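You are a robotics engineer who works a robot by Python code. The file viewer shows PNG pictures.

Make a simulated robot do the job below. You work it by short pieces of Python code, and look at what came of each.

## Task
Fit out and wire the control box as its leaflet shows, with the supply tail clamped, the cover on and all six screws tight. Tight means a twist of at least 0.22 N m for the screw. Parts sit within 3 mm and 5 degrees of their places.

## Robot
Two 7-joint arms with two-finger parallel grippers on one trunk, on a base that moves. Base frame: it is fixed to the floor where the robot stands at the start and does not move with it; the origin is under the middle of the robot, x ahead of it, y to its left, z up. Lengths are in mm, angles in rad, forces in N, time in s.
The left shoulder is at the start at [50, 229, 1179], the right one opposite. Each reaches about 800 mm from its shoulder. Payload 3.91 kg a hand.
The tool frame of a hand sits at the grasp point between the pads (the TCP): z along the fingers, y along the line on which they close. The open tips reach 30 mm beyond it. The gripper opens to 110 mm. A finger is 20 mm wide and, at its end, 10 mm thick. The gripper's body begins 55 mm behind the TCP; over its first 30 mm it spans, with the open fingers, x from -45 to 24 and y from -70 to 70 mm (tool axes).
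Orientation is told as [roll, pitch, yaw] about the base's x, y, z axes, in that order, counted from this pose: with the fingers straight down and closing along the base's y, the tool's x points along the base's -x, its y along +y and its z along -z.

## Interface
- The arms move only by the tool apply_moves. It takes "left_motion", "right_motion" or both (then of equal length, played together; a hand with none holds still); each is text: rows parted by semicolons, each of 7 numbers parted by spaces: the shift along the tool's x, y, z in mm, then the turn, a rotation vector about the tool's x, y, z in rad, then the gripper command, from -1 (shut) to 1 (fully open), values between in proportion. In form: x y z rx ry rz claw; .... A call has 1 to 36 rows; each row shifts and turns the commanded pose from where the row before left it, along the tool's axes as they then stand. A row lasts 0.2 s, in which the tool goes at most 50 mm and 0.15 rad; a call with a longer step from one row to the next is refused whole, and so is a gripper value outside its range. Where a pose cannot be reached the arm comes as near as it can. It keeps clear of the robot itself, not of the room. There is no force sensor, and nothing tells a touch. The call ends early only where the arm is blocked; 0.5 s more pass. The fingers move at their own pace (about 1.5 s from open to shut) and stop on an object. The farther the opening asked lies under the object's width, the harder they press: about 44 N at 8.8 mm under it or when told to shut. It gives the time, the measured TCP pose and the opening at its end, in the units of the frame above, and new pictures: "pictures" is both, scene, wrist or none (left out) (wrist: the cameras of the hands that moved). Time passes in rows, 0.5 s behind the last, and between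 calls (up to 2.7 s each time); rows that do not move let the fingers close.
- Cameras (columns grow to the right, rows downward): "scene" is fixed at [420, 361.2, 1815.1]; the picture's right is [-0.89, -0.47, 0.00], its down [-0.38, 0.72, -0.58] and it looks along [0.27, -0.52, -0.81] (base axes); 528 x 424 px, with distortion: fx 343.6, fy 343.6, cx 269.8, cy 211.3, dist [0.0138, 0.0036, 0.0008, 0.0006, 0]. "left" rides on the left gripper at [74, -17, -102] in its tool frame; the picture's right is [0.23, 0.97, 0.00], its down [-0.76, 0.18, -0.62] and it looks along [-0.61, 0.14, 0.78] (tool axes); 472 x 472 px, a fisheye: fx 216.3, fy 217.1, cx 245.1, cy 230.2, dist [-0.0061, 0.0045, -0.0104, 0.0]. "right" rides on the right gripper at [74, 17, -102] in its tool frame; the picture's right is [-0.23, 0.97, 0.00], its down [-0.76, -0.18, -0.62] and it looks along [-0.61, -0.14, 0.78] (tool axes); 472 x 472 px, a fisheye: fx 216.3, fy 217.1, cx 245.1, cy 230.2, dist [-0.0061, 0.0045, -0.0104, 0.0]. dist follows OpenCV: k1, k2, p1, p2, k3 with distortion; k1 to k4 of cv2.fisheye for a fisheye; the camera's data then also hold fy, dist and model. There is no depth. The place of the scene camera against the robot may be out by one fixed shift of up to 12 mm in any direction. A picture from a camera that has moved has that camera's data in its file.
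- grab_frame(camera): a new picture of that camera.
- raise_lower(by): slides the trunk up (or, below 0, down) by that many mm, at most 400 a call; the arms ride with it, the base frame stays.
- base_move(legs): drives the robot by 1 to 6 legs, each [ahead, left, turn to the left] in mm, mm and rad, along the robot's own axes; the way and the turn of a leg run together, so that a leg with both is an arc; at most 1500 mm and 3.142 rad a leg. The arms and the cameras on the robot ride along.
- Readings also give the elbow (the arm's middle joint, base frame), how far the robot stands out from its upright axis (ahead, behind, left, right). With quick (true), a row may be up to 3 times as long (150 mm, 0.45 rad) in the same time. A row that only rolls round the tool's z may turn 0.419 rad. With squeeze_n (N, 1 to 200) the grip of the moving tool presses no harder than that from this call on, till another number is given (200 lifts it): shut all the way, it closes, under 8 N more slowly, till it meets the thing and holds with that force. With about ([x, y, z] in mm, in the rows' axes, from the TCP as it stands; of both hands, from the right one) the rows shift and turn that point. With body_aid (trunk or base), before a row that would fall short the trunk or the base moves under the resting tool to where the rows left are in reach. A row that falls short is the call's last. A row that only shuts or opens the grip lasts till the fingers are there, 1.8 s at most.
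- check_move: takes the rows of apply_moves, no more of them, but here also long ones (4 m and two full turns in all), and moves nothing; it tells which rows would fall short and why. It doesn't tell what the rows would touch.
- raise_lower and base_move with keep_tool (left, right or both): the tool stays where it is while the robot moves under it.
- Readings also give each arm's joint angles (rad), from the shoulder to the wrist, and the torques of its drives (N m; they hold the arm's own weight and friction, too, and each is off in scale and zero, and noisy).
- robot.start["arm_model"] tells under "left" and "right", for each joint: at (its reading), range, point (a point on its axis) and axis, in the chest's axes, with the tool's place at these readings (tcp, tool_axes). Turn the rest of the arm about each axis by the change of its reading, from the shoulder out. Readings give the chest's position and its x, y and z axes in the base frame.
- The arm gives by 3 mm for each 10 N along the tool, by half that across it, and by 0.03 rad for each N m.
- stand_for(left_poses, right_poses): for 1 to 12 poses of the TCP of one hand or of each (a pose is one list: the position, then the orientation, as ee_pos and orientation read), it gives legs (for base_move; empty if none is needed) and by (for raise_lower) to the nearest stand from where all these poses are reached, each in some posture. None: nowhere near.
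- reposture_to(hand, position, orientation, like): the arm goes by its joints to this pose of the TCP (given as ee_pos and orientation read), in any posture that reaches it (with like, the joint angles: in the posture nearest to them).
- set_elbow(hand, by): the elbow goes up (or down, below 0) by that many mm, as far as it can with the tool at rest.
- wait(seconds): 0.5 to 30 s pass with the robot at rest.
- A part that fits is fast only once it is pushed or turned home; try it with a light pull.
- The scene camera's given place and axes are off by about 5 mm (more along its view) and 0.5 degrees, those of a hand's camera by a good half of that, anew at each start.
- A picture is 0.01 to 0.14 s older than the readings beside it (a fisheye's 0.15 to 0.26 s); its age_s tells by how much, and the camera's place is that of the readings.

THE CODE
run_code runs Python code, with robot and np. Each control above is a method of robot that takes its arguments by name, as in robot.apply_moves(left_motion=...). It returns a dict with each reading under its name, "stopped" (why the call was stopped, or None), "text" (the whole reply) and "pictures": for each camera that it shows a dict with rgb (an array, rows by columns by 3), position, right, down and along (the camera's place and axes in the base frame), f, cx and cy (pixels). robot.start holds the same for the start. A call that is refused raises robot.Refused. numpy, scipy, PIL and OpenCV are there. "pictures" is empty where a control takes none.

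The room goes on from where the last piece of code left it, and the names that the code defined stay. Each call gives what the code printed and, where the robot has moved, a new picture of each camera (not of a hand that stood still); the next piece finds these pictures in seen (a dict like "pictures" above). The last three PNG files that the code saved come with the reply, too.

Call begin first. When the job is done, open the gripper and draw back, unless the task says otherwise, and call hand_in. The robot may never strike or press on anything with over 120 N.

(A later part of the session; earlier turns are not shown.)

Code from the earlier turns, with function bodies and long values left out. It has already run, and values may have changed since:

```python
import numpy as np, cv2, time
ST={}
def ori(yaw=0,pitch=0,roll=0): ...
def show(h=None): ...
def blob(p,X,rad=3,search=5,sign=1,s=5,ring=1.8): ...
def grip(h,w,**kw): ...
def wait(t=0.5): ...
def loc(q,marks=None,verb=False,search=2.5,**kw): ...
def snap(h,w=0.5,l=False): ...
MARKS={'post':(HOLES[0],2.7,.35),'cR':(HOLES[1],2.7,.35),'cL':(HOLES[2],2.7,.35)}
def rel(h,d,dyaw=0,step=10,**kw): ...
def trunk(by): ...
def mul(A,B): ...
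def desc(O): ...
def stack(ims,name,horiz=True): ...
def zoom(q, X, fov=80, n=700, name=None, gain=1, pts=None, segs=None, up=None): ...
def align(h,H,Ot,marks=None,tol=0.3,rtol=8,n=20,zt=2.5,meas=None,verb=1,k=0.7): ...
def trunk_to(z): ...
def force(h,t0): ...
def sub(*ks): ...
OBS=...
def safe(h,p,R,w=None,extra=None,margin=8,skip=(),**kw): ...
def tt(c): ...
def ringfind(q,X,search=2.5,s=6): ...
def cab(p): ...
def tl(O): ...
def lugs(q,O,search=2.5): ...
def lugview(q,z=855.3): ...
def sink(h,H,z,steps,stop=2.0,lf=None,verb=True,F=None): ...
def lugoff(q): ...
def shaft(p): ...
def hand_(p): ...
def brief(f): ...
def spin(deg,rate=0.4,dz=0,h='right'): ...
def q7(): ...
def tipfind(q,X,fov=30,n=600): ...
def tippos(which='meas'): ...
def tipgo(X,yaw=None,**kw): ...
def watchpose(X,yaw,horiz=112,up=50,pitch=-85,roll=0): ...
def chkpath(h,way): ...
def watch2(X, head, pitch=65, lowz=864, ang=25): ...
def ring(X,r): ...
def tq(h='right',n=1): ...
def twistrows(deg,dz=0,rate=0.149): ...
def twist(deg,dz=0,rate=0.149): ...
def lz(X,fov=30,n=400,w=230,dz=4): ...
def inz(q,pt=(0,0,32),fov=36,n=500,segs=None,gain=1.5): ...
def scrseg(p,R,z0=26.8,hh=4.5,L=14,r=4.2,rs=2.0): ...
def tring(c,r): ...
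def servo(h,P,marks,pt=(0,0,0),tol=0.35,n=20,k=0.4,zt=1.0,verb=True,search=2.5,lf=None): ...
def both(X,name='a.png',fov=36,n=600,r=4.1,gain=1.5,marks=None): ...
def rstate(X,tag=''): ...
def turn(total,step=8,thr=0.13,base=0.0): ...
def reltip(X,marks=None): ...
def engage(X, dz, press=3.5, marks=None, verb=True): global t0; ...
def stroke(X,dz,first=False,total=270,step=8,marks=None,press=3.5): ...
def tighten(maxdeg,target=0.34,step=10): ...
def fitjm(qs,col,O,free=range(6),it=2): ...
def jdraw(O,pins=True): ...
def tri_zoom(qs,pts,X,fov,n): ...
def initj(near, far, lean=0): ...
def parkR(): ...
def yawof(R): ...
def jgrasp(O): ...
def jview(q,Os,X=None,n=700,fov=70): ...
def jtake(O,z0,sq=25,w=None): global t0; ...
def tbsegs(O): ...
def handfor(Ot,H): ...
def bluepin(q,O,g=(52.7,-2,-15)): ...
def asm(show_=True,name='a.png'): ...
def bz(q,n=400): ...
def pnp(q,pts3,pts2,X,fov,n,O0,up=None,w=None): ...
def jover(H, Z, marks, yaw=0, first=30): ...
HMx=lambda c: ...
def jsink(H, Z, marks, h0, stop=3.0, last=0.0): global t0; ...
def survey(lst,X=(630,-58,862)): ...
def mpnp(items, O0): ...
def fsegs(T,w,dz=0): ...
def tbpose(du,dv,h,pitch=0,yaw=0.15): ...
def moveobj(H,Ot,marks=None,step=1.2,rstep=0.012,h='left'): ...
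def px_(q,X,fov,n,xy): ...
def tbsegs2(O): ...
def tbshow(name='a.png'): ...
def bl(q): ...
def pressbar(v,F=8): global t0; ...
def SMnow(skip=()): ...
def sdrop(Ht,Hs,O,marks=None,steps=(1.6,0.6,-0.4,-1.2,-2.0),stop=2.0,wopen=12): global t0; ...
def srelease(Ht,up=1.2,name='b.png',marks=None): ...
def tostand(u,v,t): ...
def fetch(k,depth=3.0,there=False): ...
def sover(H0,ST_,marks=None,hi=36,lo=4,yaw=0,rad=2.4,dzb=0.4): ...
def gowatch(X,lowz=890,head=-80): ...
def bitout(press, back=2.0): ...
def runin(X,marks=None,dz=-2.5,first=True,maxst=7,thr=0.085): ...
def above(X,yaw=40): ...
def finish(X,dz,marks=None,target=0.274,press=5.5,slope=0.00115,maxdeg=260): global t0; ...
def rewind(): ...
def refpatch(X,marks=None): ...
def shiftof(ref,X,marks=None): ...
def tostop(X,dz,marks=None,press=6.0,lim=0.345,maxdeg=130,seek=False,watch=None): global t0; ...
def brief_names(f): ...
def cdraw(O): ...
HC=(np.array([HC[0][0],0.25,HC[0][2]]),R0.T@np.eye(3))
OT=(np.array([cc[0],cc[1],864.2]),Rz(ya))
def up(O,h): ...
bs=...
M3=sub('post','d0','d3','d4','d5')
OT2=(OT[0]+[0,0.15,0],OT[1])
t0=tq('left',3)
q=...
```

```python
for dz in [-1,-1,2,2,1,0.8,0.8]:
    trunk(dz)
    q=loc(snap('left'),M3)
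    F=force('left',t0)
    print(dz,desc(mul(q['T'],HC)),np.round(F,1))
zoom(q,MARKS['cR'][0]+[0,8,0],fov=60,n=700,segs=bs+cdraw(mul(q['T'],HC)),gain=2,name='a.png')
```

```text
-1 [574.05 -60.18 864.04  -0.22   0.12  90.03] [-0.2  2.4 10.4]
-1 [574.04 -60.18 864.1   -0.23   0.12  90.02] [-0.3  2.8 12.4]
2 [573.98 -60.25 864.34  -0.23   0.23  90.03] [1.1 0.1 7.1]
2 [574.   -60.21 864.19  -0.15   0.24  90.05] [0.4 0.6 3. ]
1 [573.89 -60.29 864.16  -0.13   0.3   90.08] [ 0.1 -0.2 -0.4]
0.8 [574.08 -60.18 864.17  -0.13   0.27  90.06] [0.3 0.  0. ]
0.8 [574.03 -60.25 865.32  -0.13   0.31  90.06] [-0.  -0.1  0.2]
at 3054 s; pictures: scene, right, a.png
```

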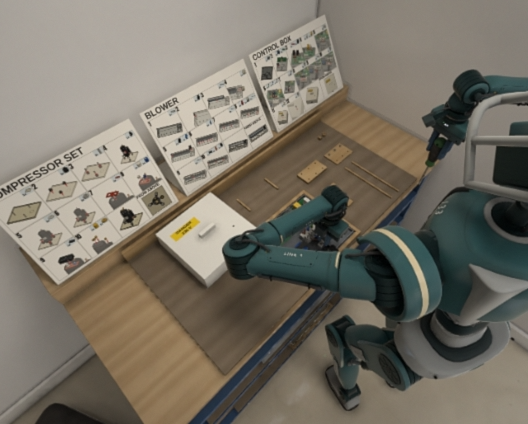

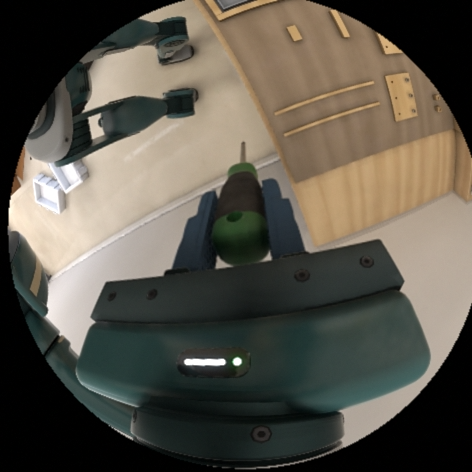

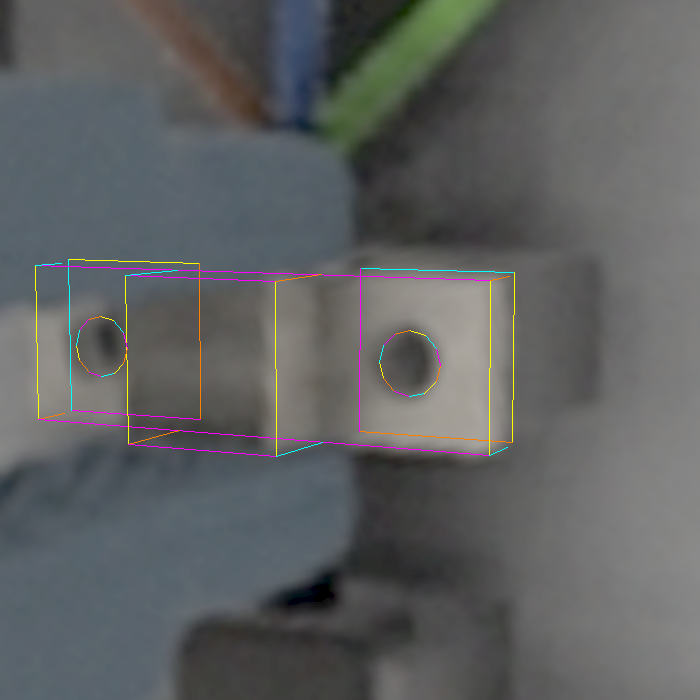

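```python
trunk(-1.5)
q=loc(snap('left'),M3); print(desc(mul(q['T'],HC)),np.round(force('left',t0),1))
grip('left',22); wait(0.5)
q=loc(snap('left'),M3); show('left')
i1=zoom(q,OT[0],fov=60,n=600,segs=cdraw(OT),gain=2,name='a.png')
trunk(5); trunk(15); trunk(20)
grip('left',70)
q=loc(snap('left'),M3,verb=True); show('left')
KH={'kR':(OT[0]+OT[1]@[-15,0,0],2.7,0.3),'kL':(OT[0]+OT[1]@[15,0,0],2.7,0.3)}
for k,(X,r,t) in KH.items(): b=blob(q,X,r,3,1); print(k,np.round(b[0]-X,2),b[2])
i2=zoom(q,OT[0],fov=60,n=600,segs=cdraw(OT),gain=1.5,name='b.png')
```

```text
[573.45 -59.48 864.11  -0.15   0.28  90.06] [ 0.3  0.1 -0.7]
left [574.2 -57.7 892.4] rpy [-0.2  0.3 90. ] w 22.3 q [ 1.15  0.9  -1.53  2.24 -1.96  1.5   0.18] el [ 609.  241. 1110.]
loc ['post', 'd0', 'd3', 'd4', 'd5'] [ 0.01 -0.03  0.15 -0.14  0.14  0.61] res 0.26
left [573.9 -59.1 932.4] rpy [-0.2  0.2 90. ] w 69.4 q [ 1.14  0.9  -1.53  2.23 -1.96  1.5   0.18] el [ 608.  242. 1152.]
kR [-0.61  1.25  0.  ] 1.047585129737854
kL [-0.61  1.15  0.  ] 0.9957799315452576
at 3061 s; pictures: scene, right, left, a.png, b.png
```

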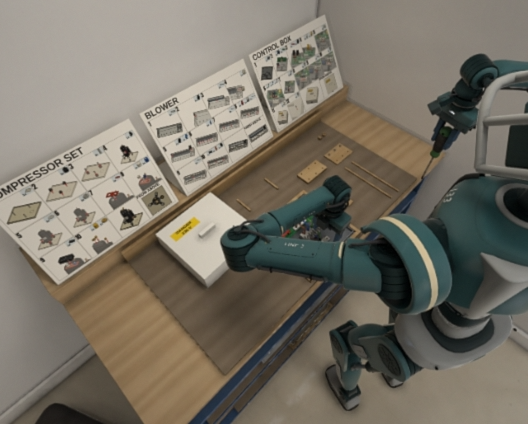

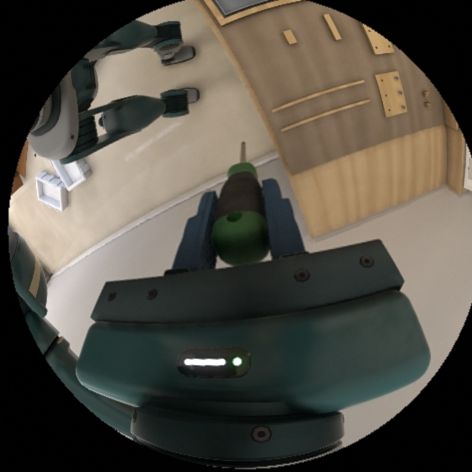

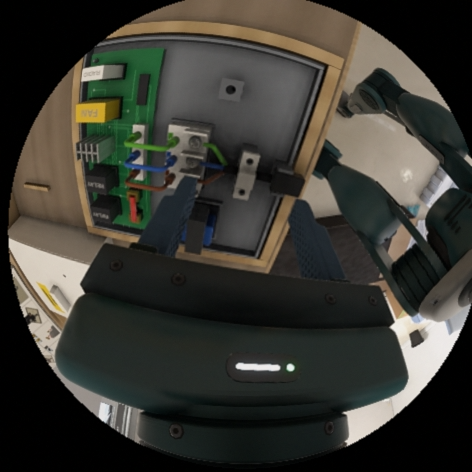

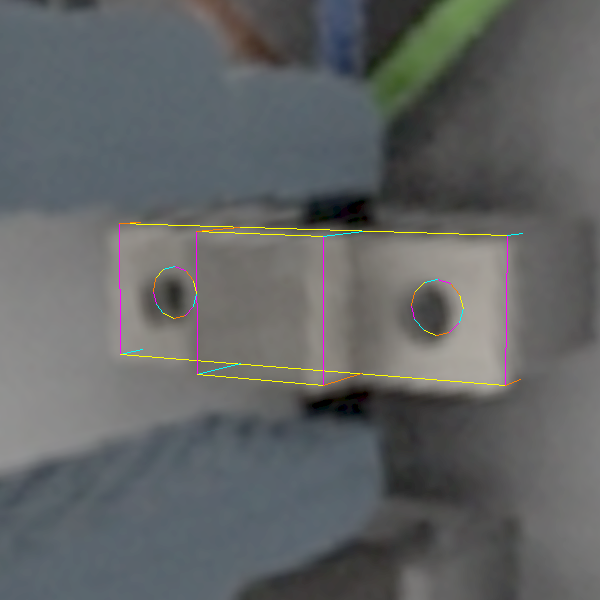

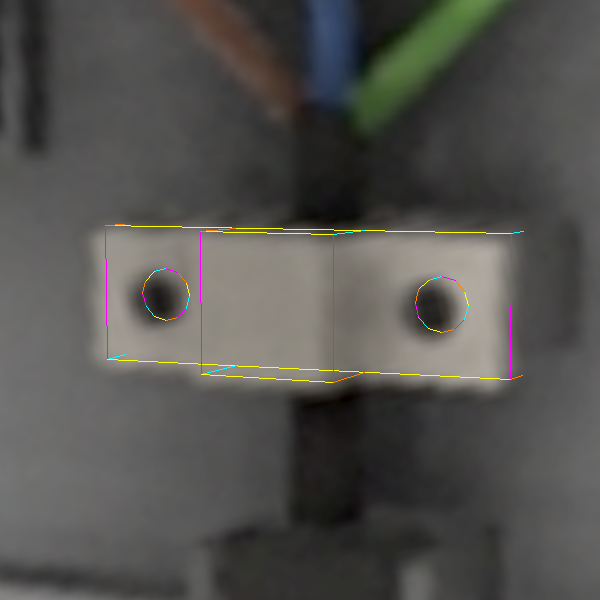

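```python
Onow=(OT[0]+[-0.6,1.15,0],OT[1])
grip('left',23)
trunk(-20); trunk(-12)
align('left',HC,up(Onow,6),M3,tol=0.5,zt=1.5)
trunk(-5)
align('left',HC,up(Onow,0.3),M3,tol=0.5,zt=0.7)
q=loc(snap('left'),M3); print(desc(mul(q['T'],HC)))
zoom(q,OT[0],fov=60,n=600,segs=cdraw(Onow),gain=2,name='a.png')
```

```text
align 0 [ 0.03  0.92 -1.49] [4.  2.  0.3]
align 3 [ 0.13  0.34 -0.38] [3.8 2.1 0.8]
align 0 [ 0.09  0.31 -1.35] [3.9 2.  0.4]
align 1 [0.1  0.41 0.36] [4.1 2.  0.6]
[573.62 -59.57 864.27  -0.11   0.22  90.05]
at 3071 s; pictures: scene, right, left, a.png
```

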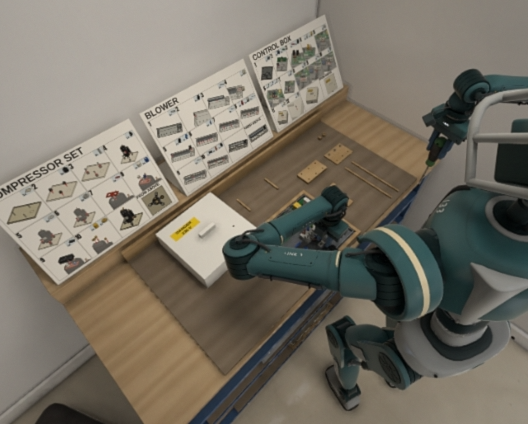

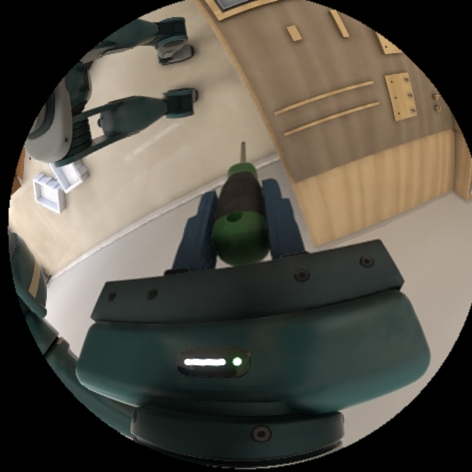

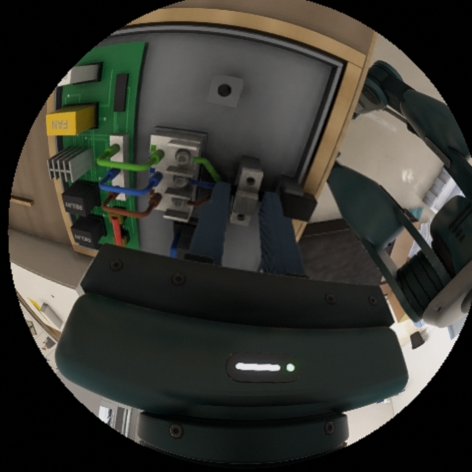

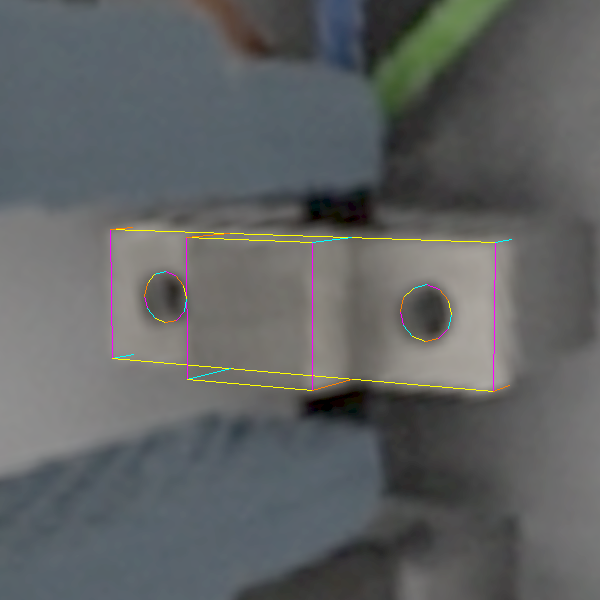

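```python
grip('left',0,squeeze_n=20); wait(0.5)
rel('left',(0,0,1.5),step=1)
q=loc(snap('left'),M3); O=mul(q['T'],HC); print(desc(O))
b=blob(q,O[0]+O[1]@[-15,0,0],2.7,2.5,1); print('hole in hand offset',np.round(b[0]-(O[0]+O[1]@[-15,0,0]),2),b[2])
align('left',HC,up(OT,0.7),M3,tol=0.17,zt=0.45,rtol=6,n=30)
q=loc(snap('left'),M3); O=mul(q['T'],HC); print(desc(O))
b=blob(q,O[0]+O[1]@[-15,0,0],2.7,2.5,1); print('hole in hand offset',np.round(b[0]-(O[0]+O[1]@[-15,0,0]),2),b[2])
zoom(q,OT[0],fov=60,n=700,segs=cdraw(O)+bs,gain=2,name='a.png')
```

```text
[573.65 -59.67 865.43  -0.1    0.24  90.05]
hole in hand offset [0.16 0.38 0.  ] 0.8768163919448853
align 0 [ 0.64 -0.71 -0.43] [4.3 1.7 0.5]
align 22 [-0.02 -0.24 -0.03] [-0.6 -1.5  1.6]
[574.37 -60.3  864.22   0.04   0.    90.13]
hole in hand offset [0.23 0.41 0.  ] 0.8261874914169312
at 3096 s; pictures: scene, left, a.png
```

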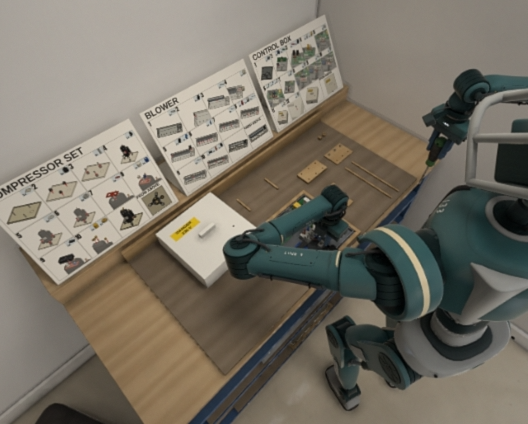

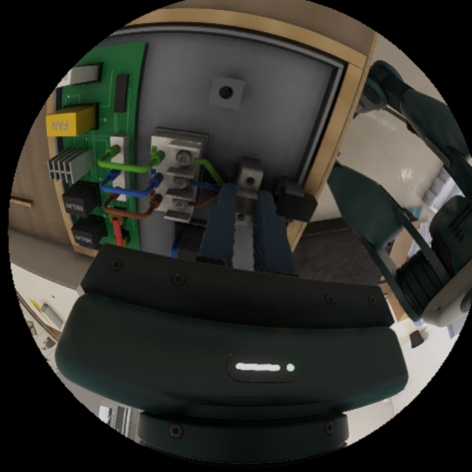

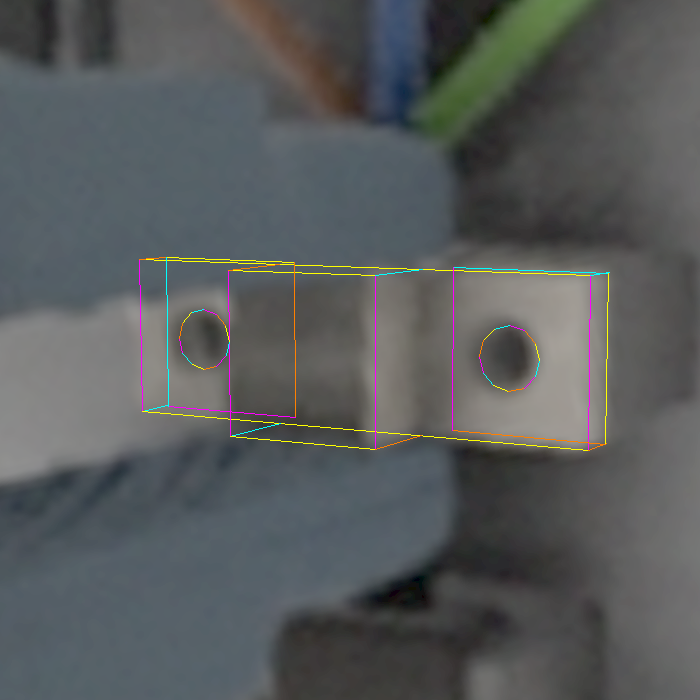

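```python
grip('left',22); wait(0.5)
q=loc(snap('left'),M3); print(desc(mul(q['T'],HC)))
trunk(5); trunk(15); trunk(20)
grip('left',90)
def kcheck(name=None,marks=None):
    q=loc(snap('left'),marks or M3,verb=True,search=3.5)
    for k,(X,r,t) in KH.items(): b=blob(q,X,r,3,1); print('  ',k,np.round(b[0]-X,2),round(b[2],2))
    return q,zoom(q,OT[0],fov=60,n=500,segs=cdraw(OT),gain=1.5,name=name)
q,i1=kcheck()
OBS['clamp']=(566,583,-84,-37,874)
safe('left',(650,-45,950),ori(0)); show('left')
q2,i2=kcheck(marks=sub('post','d0','d3','d4','d5','d8'))
stack([i1,i2],'a.png')
```

```text
[574.37 -60.4  863.16   0.05   0.01  90.13]
loc ['post', 'd0', 'd3', 'd4', 'd5'] [-0.04  0.02 -0.05  0.21  0.48 -0.16] res 0.25
   kR [0.23 0.46 0.  ] 0.99
   kL [0.42 0.27 0.  ] 0.92
left [649.4 -43.1 950.5] rpy [0.2 0.1 0.1] w 90.1 q [ 1.31  0.95 -1.59  2.04 -1.82  1.43 -1.64] el [ 611.  252. 1189.]
loc ['post', 'd4'] [-0.82 -0.36  0.4   0.02  0.27  0.3 ] res 0.09
   kR [0.21 0.31 0.  ] 1.26
   kL [0.27 0.25 0.  ] 1.23
at 3106 s; pictures: scene, right, left, a.png
```

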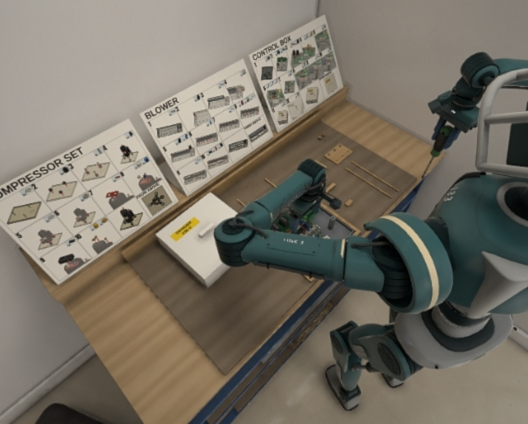

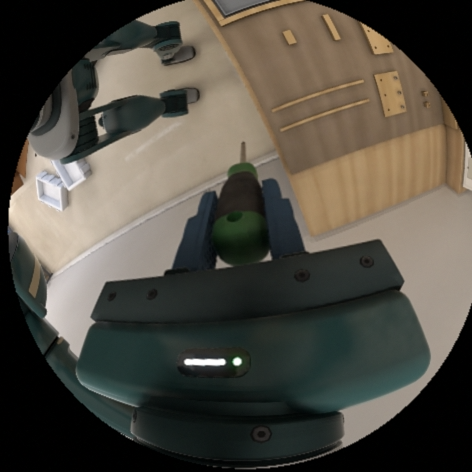

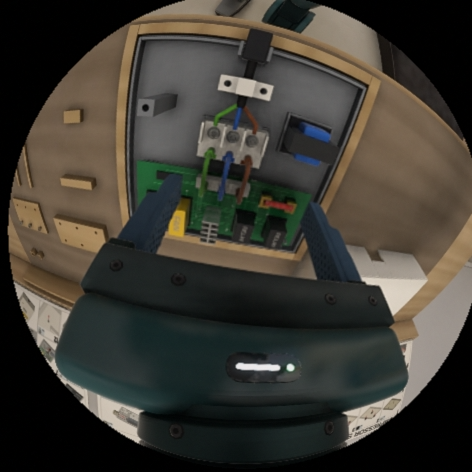

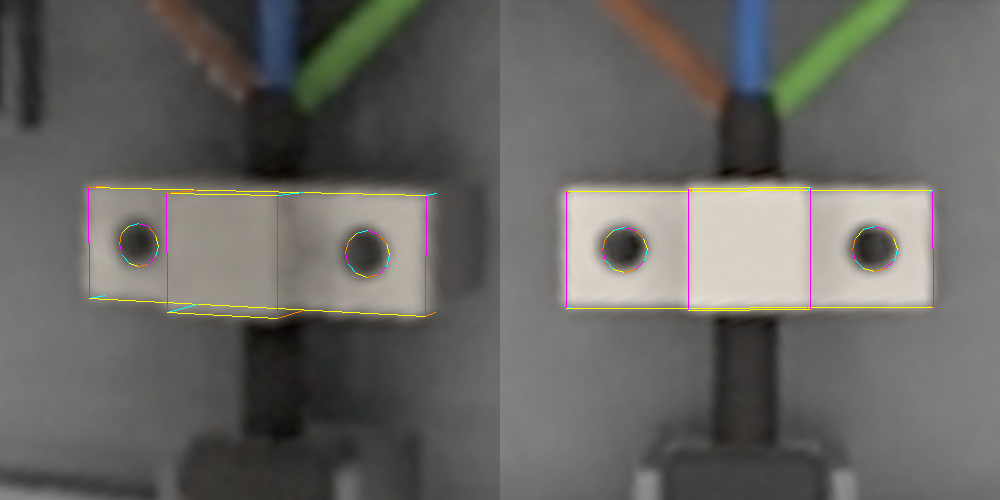

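```python
for f in [fetch,sover,sdrop,srelease]:
    print('==',f.__name__); brief(f)
print([ (k,globals()[k]) for k in ['ST_','STIP','SCR','EMPTY','DONE'] if k in globals()])
```

```text
== fetch
fetch : SCR k <binary_su> =>X; SMnow + NULL <call> =>sm; there <to_bool> <pop_jump_ to L1> safe + NULL 'left' X <build_lis> (-10, 10, 110) <list_exte> <binary_op +> ori + NULL 0 <call> 20 ('w',) <call_kw> <pop_top> go + NULL 'left' X <build_lis> (0, 0, 48) <list_exte> <binary_op +> ori + NULL 0 <call> 15 ('step',) <call_kw> <pop_top> go + NULL 'left' X <build_lis> (0, 0, 37) <list_exte> <binary_op +> ori + NULL 0 <call> 8 ('step',) <call_kw> <pop_top> loc + NULL snap + NULL 'left' <call> sm True <call> =>q; blob + NULL q, X 2.6 2.5 1 1.55 ('ring',) <call_kw> <unpack_se> =>P, uv; =>sc; print + NULL 'seen' P, X <binary_op -> round + NULL|self 2 <call> round + NULL sc 2 <call> <call> <pop_top> sc 0.08 <compare_o bool(<)> <pop_jump_ to L2> Halt + NULL 'screw not seen' <call> <raise_var> np zeros + NULL|self 3 <call> R0 T <build_tup> =>I; align + NULL 'left' I, X <build_lis> (0, 0, 35) <list_exte> <binary_op +> np eye + NULL|self 3 <call> <build_tup> sm 0.4 6 1.2 ('tol', 'rtol', 'zt') <call_kw> <unpack_se> =>q, O; O 0 <binary_su> 2 <binary_su> <build_lis> range + NULL 1 <call> <get_iter> i <swap> <build_lis> <swap> <get_iter> <for_iter to L4> =>i; loc + NULL snap + NULL 'left' <call> sm <call> 'T' <binary_su> 0 <binary_su> 2 <binary_su> <list_appe> <jump_back to L3> <end_for> <pop_top> <swap> =>i; <binary_op +> =>zs; trunk + NULL X 2 <binary_su> 30 <binary_op +> depth <binary_op -> np mean + NULL|self zs <call> <binary_op -> <call> <pop_top> loc + NULL snap + NULL 'left' <call> sm <call> =>q, q; 'T' <binary_su> 0 <binary_su> X <binary_op -> =>e; print + NULL 'at' e round + NULL|self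 2 <call> <call> <pop_top> inz + NULL q 400 ('n',) <call_kw> =>i0; grip + NULL 'left' 0 12 ('squeeze_n',) <call_kw> =>w; wait + NULL 0.8 <call> <pop_top> print + NULL 'w' ST 'left_gripper_width' <binary_su> <call> <pop_top> trunk + NULL 8 <call> <pop_top> trunk + NULL 25 <call> <pop_top> snap + NULL 'left' <call> =>q3; print + NULL 'w' ST 'left_gripper_width' <binary_su> <call> <pop_top> 1 EMPTY k =>; tring + NULL (0, 0.25, 26.8) 4.1 <call> tring + NULL (0, 0.25, 40.2) 2.2 <call> <build_lis> =>SS; stack + NULL i0 inz + NULL q3 24 400 SS 2 ('fov', 'n', 'segs', 'gain') <call_kw> inz + NULL q3 24 400 2 ('fov', 'n', 'gain') <call_kw> <build_lis> 'a.png' <call> <pop_top> e <return_va> <swap> <pop_top> <swap> =>i; <reraise>

== sover
sover : marks <pop_jump_ to L1> MK <jump_forw to L2> marks =>marks; np array + NULL|self ST_ float <call> =>ST_, ST_; 2 <binary_su> =>tipz, ST_; R0 T <build_tup> =>Hs; go + NULL 'left' H0 0 0 tipz, hi <binary_op +> 45 <binary_op +> <build_lis> <binary_op +> ori + NULL yaw <call> <call> <pop_top> go + NULL 'left' H0 0 0 tipz, hi <binary_op +> <build_lis> <binary_op +> ori + NULL yaw <call> 12 ('step',) <call_kw> <pop_top> loc + NULL snap + NULL 'left' <call> marks True <call> =>q; blob + NULL q, H0 0 0 dzb <build_lis> <binary_op +> rad 2 1 <call> <unpack_se> =>P, uv; =>sc; print + NULL 'hole' P, H0 <binary_op -> round + NULL|self 2 <call> round + NULL sc 2 <call> <call> <pop_top> zoom + NULL q, H0 50 600 1.6 ring + NULL H0 0 0 dzb <build_lis> <binary_op +> rad <call> <build_lis> ('fov', 'n', 'gain', 'segs') <call_kw> =>i0; sc 0.25 <compare_o bool(<)> <pop_jump_ to L3> np hypot P, H0 <binary_op -> None 2 <binary_sl> <call_func> 1.2 <compare_o bool(>)> <pop_jump_ to L4> i0 save + NULL|self 'a.png' <call> <pop_top> Halt + NULL 'hole odd' <call> <raise_var>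 np r_ H0 0.7 P, H0 <binary_op -> <binary_op *> <binary_op +> None 2 <binary_sl> H0 2 <binary_su> <build_tup> <binary_su> =>Ht; align + NULL 'left' Hs, Ht 0 0 hi 2 <binary_op -> <build_lis> <binary_op +> Rz + NULL yaw <call> <build_tup> marks 0.6 8 ('tol', 'rtol') <call_kw> <unpack_se> =>q; =>O; trunk + NULL Ht 2 <binary_su> lo <binary_op +> O 0 <binary_su> 2 <binary_su> <binary_op -> <call> <pop_top> align + NULL 'left' Hs, Ht 0 0 lo <build_lis> <binary_op +> Rz + NULL yaw <call> <build_tup> marks 0.2 8 1.5 30 ('tol', 'rtol', 'zt', 'n') <call_kw> <unpack_se> =>q; =>O; print + NULL 'tip' O 0 <binary_su> Ht <binary_op -> round + NULL|self 2 <call> <call> <pop_top> stack + NULL i0 zoom + NULL q, H0 50 600 1.8 ring + NULL Ht 2.5 <call> ring + NULL O 0 <binary_su> 2.2 <call> <build_lis> ('fov', 'n', 'gain', 'segs') <call_kw> <build_lis> 'a.png' <call> <pop_top> Ht, Hs O <build_tup> <return_va>

== sdrop
sdrop : marks <pop_jump_ to L1> MK <jump_forw to L2> marks =>marks; np abs + NULL|self O 0 <binary_su> Ht <binary_op -> None 2 <binary_sl> <call> max + NULL|self <call> 0.4 <compare_o bool(>)> <pop_jump_ to L3> Halt + NULL 'not aligned' <call> <raise_var> O 0 <binary_su> 2 <binary_su> Ht 2 <binary_su> <binary_op -> =>z; trunk + NULL 2.6 z <binary_op -> <call> <pop_top> 2.6 =>z; tq + NULL 'left' 3 <call> =>t0; <build_lis> =>ims; steps <get_iter> <for_iter to L6> =>zt_; trunk + NULL zt_, z <binary_op -> <call> <pop_top> zt_ =>z; loc + NULL snap + NULL 'left' <call> marks <call> =>q; mul + NULL q 'T' <binary_su> Hs <call> 0 <binary_su> Ht <binary_op -> =>P; force + NULL 'left' t0 <call> =>f; print + NULL zt_, P round + NULL|self 2 <call> f round + NULL|self 1 <call> <call> <pop_top> ims append + NULL|self inz + NULL q 30 400 2 ('fov', 'n', 'gain') <call_kw> crop + NULL|self (70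, 0, 330, 400) <call> <call> <pop_top> f 2 <binary_su> stop <compare_o bool(>)> <pop_jump_ to L5> <jump_back to L4> <pop_top> P, ims <build_tup> <return_va> <end_for> <pop_top> P ims <build_tup> <return_va>

== srelease
srelease : marks <pop_jump_ to L1> MK <jump_forw to L2> marks =>marks; inz + NULL snap + NULL 'left' <call> 30 400 2 ('fov', 'n', 'gain') <call_kw> crop + NULL|self (50, 0, 350, 400) <call> <build_lis> =>ims; trunk + NULL up <call> <pop_top> grip + NULL 'left' 12 <call> <pop_top> wait + NULL 0.5 <call> <pop_top> ims append + NULL|self inz + NULL snap + NULL 'left' <call> 30 400 2 ('fov', 'n', 'gain') <call_kw> crop + NULL|self (50, 0, 350, 400) <call> <call> <pop_top> stack + NULL ims 'a.png' <call> <pop_top> <return_co None>

[('ST_', array([ 0.  ,  0.25, 40.7 ])), ('SCR', {'n0': array([ 779.5, -395.3,  846. ]), 'n1': array([ 779.5, -430.3,  846. ]), 'n2': array([ 779.5, -465.3,  846. ]), 'f0': array([ 819.5, -395.3,  846. ]), 'f1': array([ 819.5, -430.3,  846. ]), 'f2': array([ 819.5, -465.3,  846. ])}), ('EMPTY', {'n0': 1, 'n1': 1, 'n2': 1}), ('DONE', {'N': np.float64(0.36), 'G': np.float64(0.4), 'B': 0.37})]
at 3106 s; pictures: none, as the robot has not moved
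```

```python
MARKS['kR']=(KH['kR'][0]+[0.2,0.3,0],2.7,0.35); MARKS['kL']=(KH['kL'][0]+[0.28,0.25,0],2.7,0.35)
del MARKS['cR'],MARKS['cL']
MK=sub('post','kR','kL')
safe('left',(640,-30,1020),ori(0),w=40)
tostand(205,-185,-0.85)
trunk_to(1140)
e=fetch('f0')
print(e)
```

```text
base [ 207.485 -185.55    -0.864] [421.0, 295.0, 560.0, 510.0]
loc ['n0', 'n1', 'n2', 'f0', 'f1', 'f2'] [ 0.13 -0.01  0.7   0.19 -0.3  -0.22] res 0.24
seen [-0.09  0.05  0.  ] 0.23
align 0 [ 1.98 -1.18 -3.25] [-0.3 -3.6  1.5]
align 1 [-0.4   0.06 -0.48] [-0.  -3.1 -0.6]
at [ 0.61 -0.22 26.85]
w 8.5
w 8.5
[ 0.606 -0.223 26.845]
at 3126 s; pictures: scene, right, left, a.png
```

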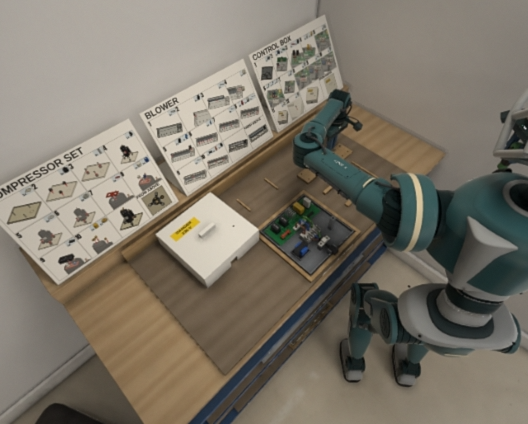

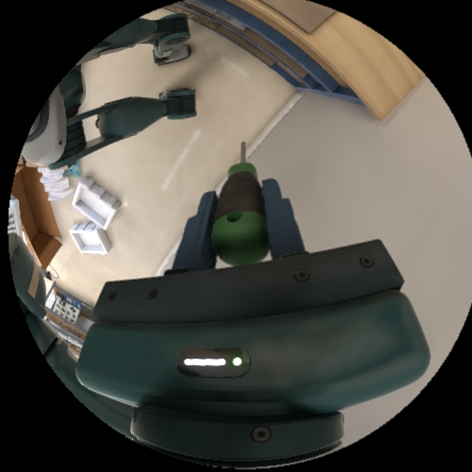

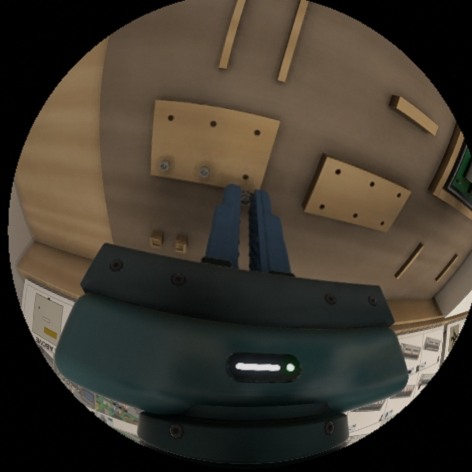

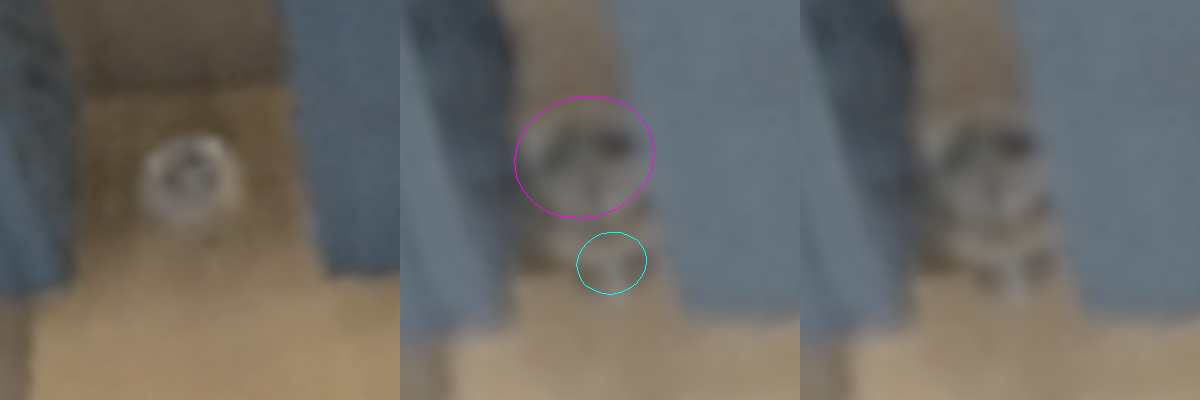

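```python
STs=np.array([e[0],0.25,e[2]+13.85])
rel('left',(0,0,70))
tostand(205,-90,-0.4)
print(ST['left_gripper_width'])
Ht,Hs,O=sover(MARKS['kR'][0],STs,marks=sub('post','kL'),hi=36,lo=4,rad=2.7,dzb=0)
```

```text
base [204.074 -92.253  -0.398] [425.0, 295.0, 559.0, 510.0]
8.5
loc ['post', 'kL'] [ 0.2  -0.49  0.13 -0.62  0.07  0.73] res 0.15
hole [ 0.06 -0.07  0.  ] 0.79
align 0 [ 1.86 -0.38 -1.81] [-3.6  2.1 -3.3]
align 1 [ 0.33 -0.48  0.27] [-3.   1.7 -2.2]
align 0 [ 0.26 -0.42 -0.51] [-3.1  2.1 -3.2]
align 10 [-0.05 -0.25  0.32] [-3.5  2.8 -5.4]
tip [0.05 0.25 3.68]
at 3149 s; pictures: scene, right, left, a.png
```

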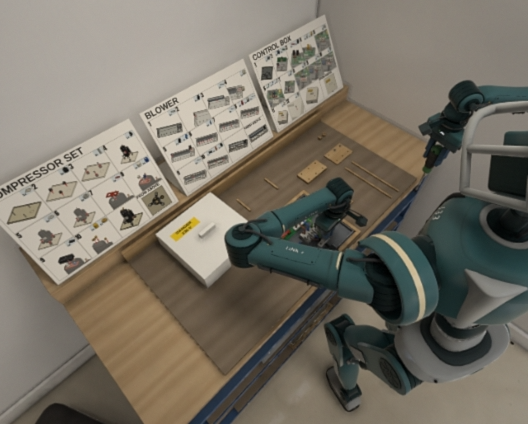

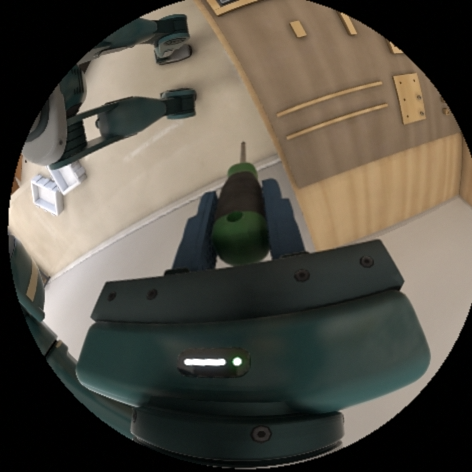

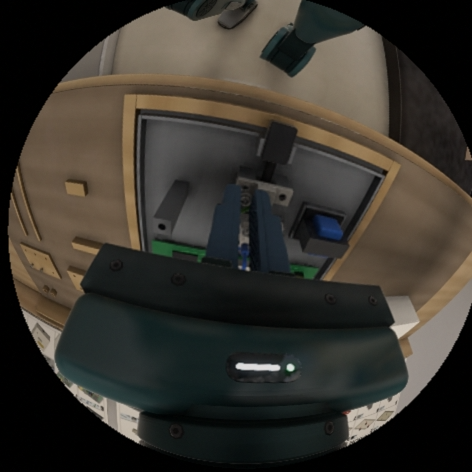

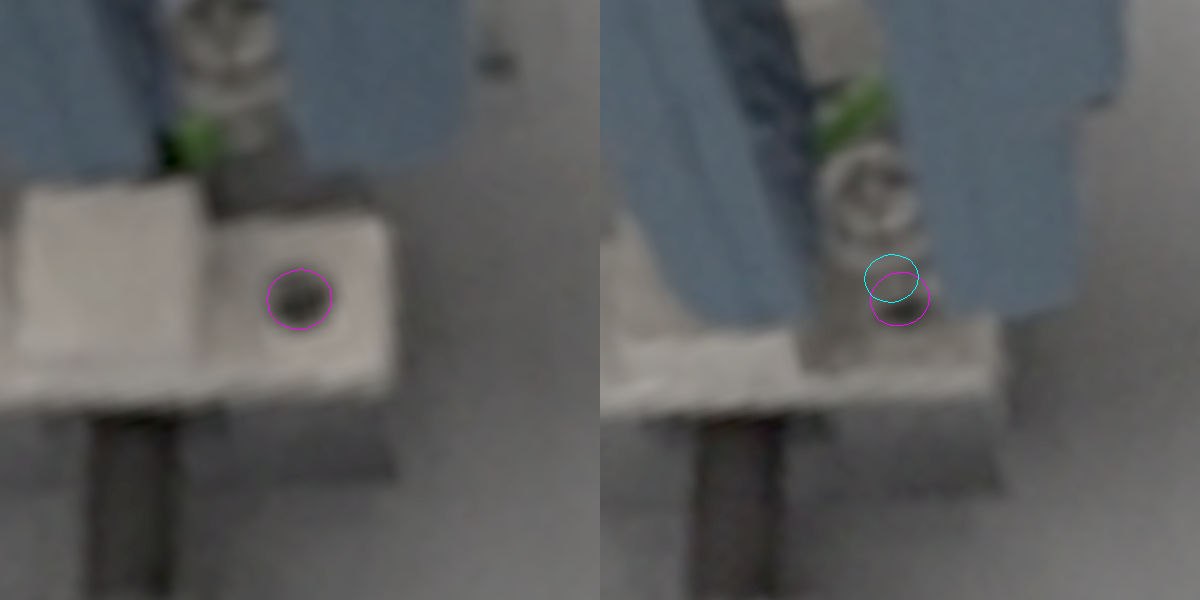

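```python
mk=sub('post','kL')
P,ims=sdrop(Ht,Hs,O,mk,steps=(1.4,0.4,-0.5,-1.2,-1.8))
stack(ims,'a.png')
```

```text
1.4 [0.13 0.28 1.3 ] [0.4 0.2 0.1]
0.4 [0.15 0.23 0.44] [0.4 0.1 0.2]
-0.5 [ 0.29  0.23 -0.6 ] [ 0.1 -0.1  0.7]
-1.2 [ 0.15  0.29 -1.72] [ 0.1 -0.1 -0. ]
-1.8 [ 0.2   0.26 -1.65] [ 0.2 -0.  -0.1]
at 3156 s; pictures: scene, right, left, a.png
```

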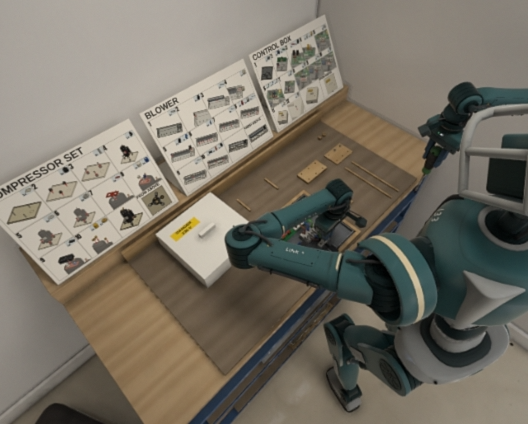

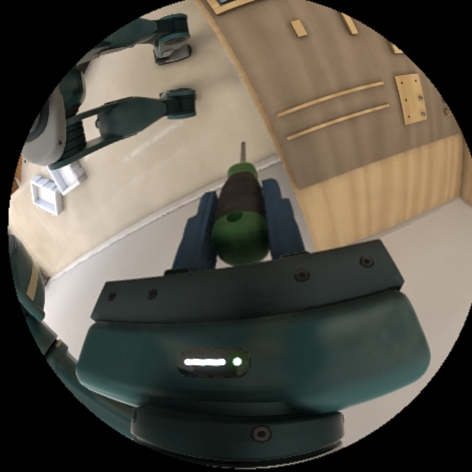

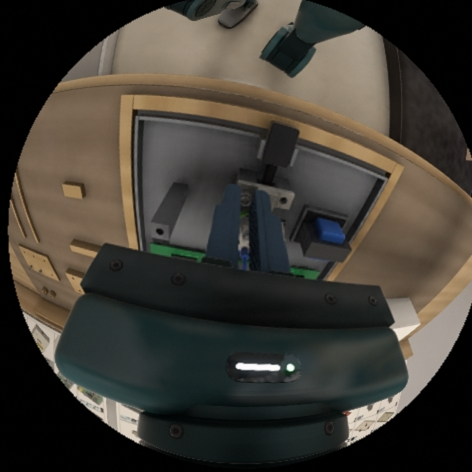

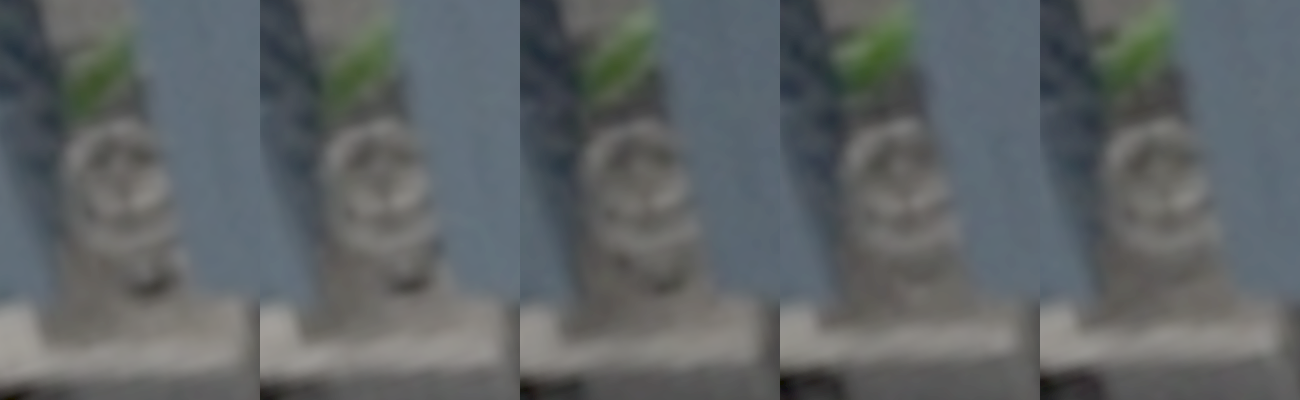

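```python
grip('left',13); wait(0.5)
i0=inz(snap('left'),fov=40,n=500,gain=2)
trunk(12); trunk(28)
grip('left',70)
q=loc(snap('left'),sub('post','kL'),verb=True)
X=MARKS['kR'][0]
i1=zoom(q,OT[0],fov=60,n=500,gain=1.6,segs=cdraw(OT)+[ring(X+[0,0,7],4.15)])
stack([i0,i1],'a.png')
```

```text
loc ['kL'] [-0.53 -0.31 -0.28 -0.12  0.14  0.05] res 0.03
at 3161 s; pictures: scene, right, left, a.png
```

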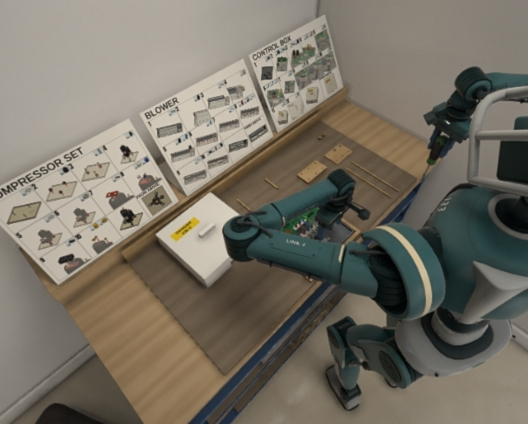

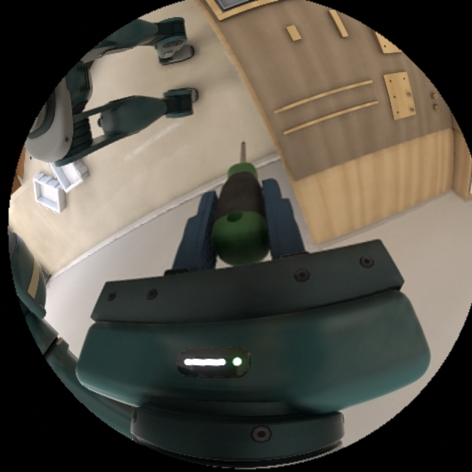

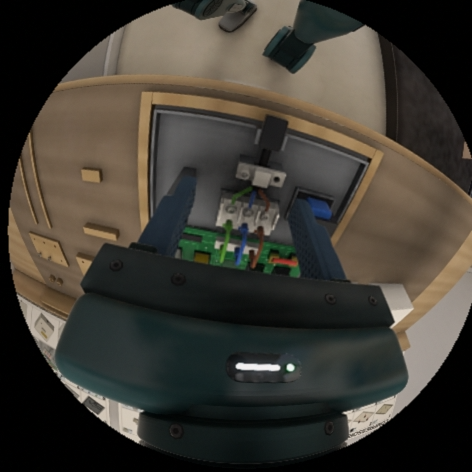

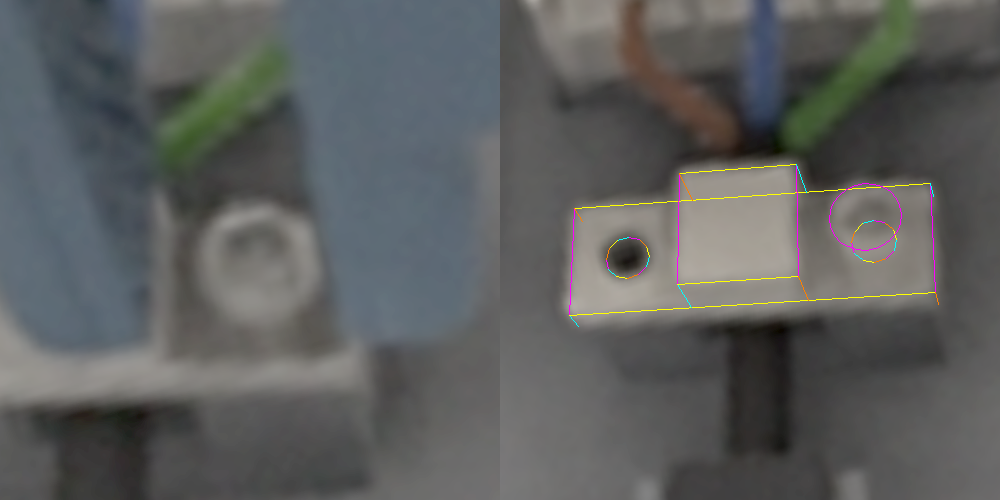

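```python
safe('left',(620,-40,1020),ori(0),w=40)
tostand(205,-185,-0.85)
trunk_to(1140)
e=fetch('f1')
print(e)
```

```text
base [ 205.374 -183.053   -0.849] [424.0, 295.0, 559.0, 510.0]
loc ['n0', 'n1', 'n2', 'f0', 'f1', 'f2'] [-0.8  -0.48  0.04 -0.58 -0.15  0.79] res 0.6
seen [-0.3  -0.23  0.  ] 0.21
align 0 [-1.31 -0.07 -1.93] [ 1.6 -0.8 -4.2]
align 1 [ 0.02 -0.11  0.34] [0.1 0.  3.2]
at [-0.59  0.28 27.49]
w 8.2
w 8.2
[-0.588  0.279 27.494]
at 3182 s; pictures: scene, right, left, a.png
```

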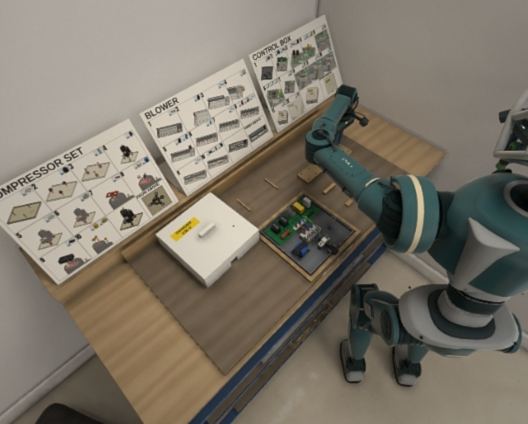

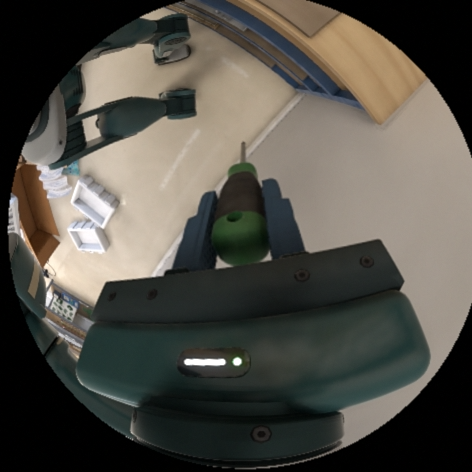

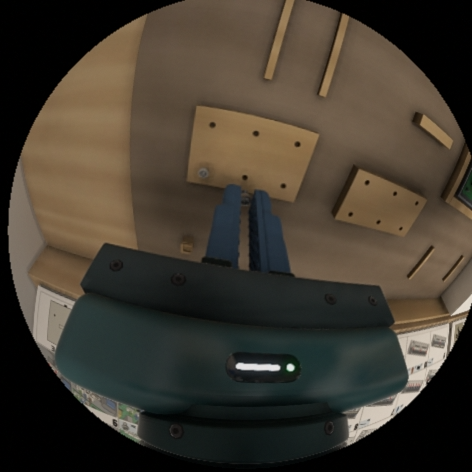

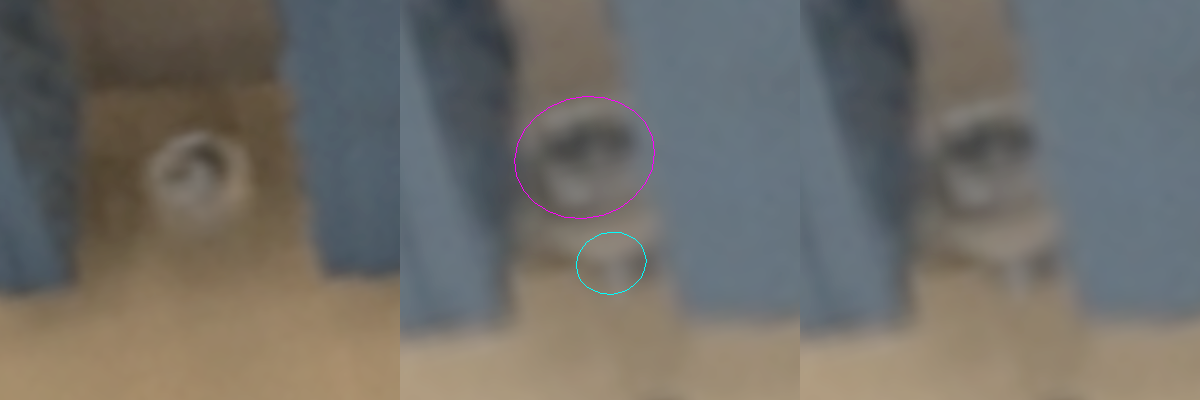

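```python
STs=np.array([-0.3,0.25,e[2]+13.85])
rel('left',(0,0,70))
tostand(205,-90,-0.4)
print(ST['left_gripper_width'])
mk=sub('post')
Ht,Hs,O=sover(MARKS['kL'][0],STs,marks=mk,hi=36,lo=4,rad=2.7,dzb=0)
```

```text
base [209.036 -92.427  -0.395] [427.0, 295.0, 558.0, 511.0]
8.2
loc ['post'] [-0.05  0.14 -0.09  0.06  0.02 -0.  ] res 0.01
hole [0.25 0.12 0.  ] 0.9
align 0 [ 1.86 -0.81 -2.44] [-1.1  0.2 -0.9]
align 3 [0.22 0.17 0.35] [-0.3  0.9 -1.2]
align 0 [ 0.48 -0.1  -0.69] [-1.  -0.1 -0.7]
align 11 [ 0.14  0.27 -0.33] [-0.7  0.7  0.7]
tip [-0.14 -0.27  4.33]
at 3208 s; pictures: scene, right, left, a.png
```

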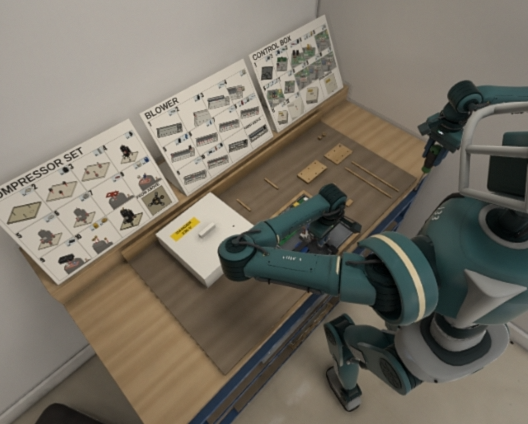

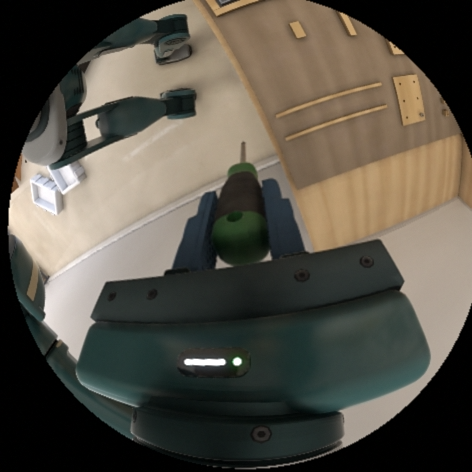

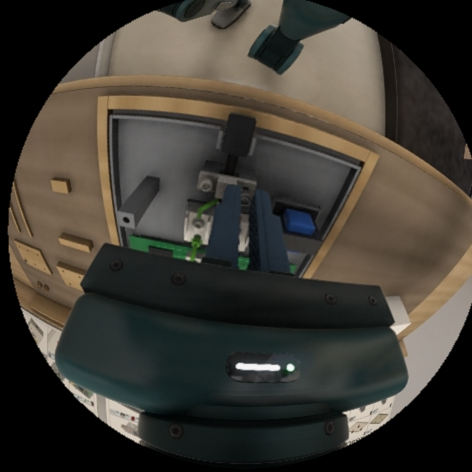

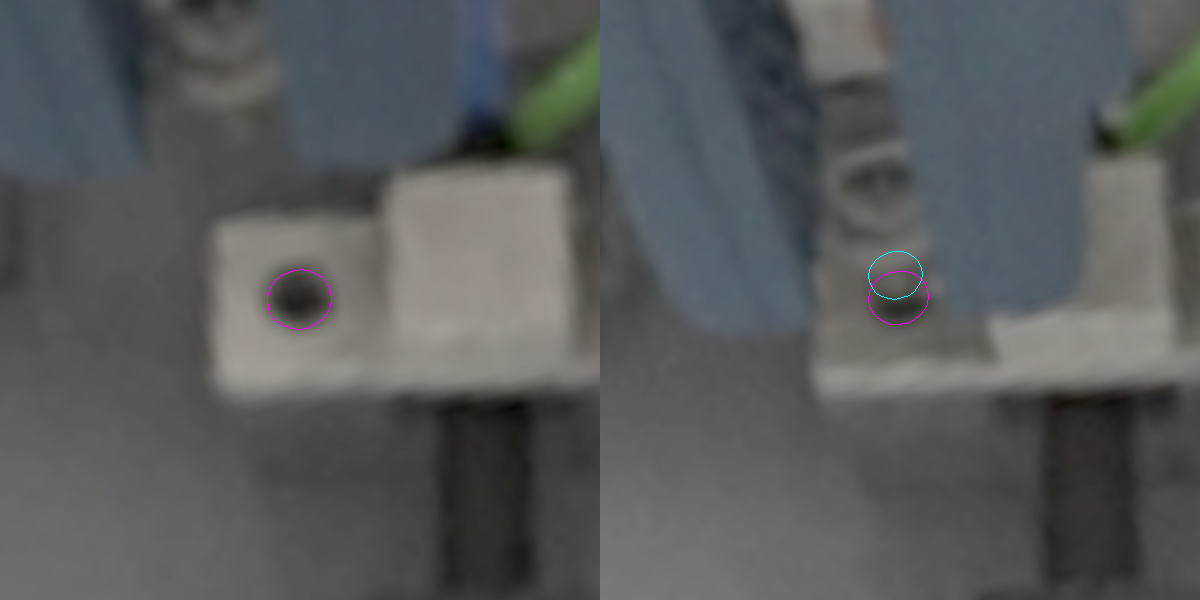

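```python
P,ims=sdrop(Ht,Hs,O,mk,steps=(1.4,0.4,-0.5,-1.3,-2.1))
stack(ims,'a.png')
```

```text
1.4 [-0.45 -0.22  1.17] [-0.1 -0.4  0.8]
0.4 [-0.42 -0.11  0.35] [0.1 0.1 0.9]
-0.5 [-0.9  -0.04 -0.39] [ 0.  -0.1  0.1]
-1.3 [-0.26 -0.43 -2.08] [0.2 0.1 0.2]
-2.1 [-0.27 -0.42 -2.06] [ 0.1 -0.1  0.5]
at 3215 s; pictures: scene, right, left, a.png
```

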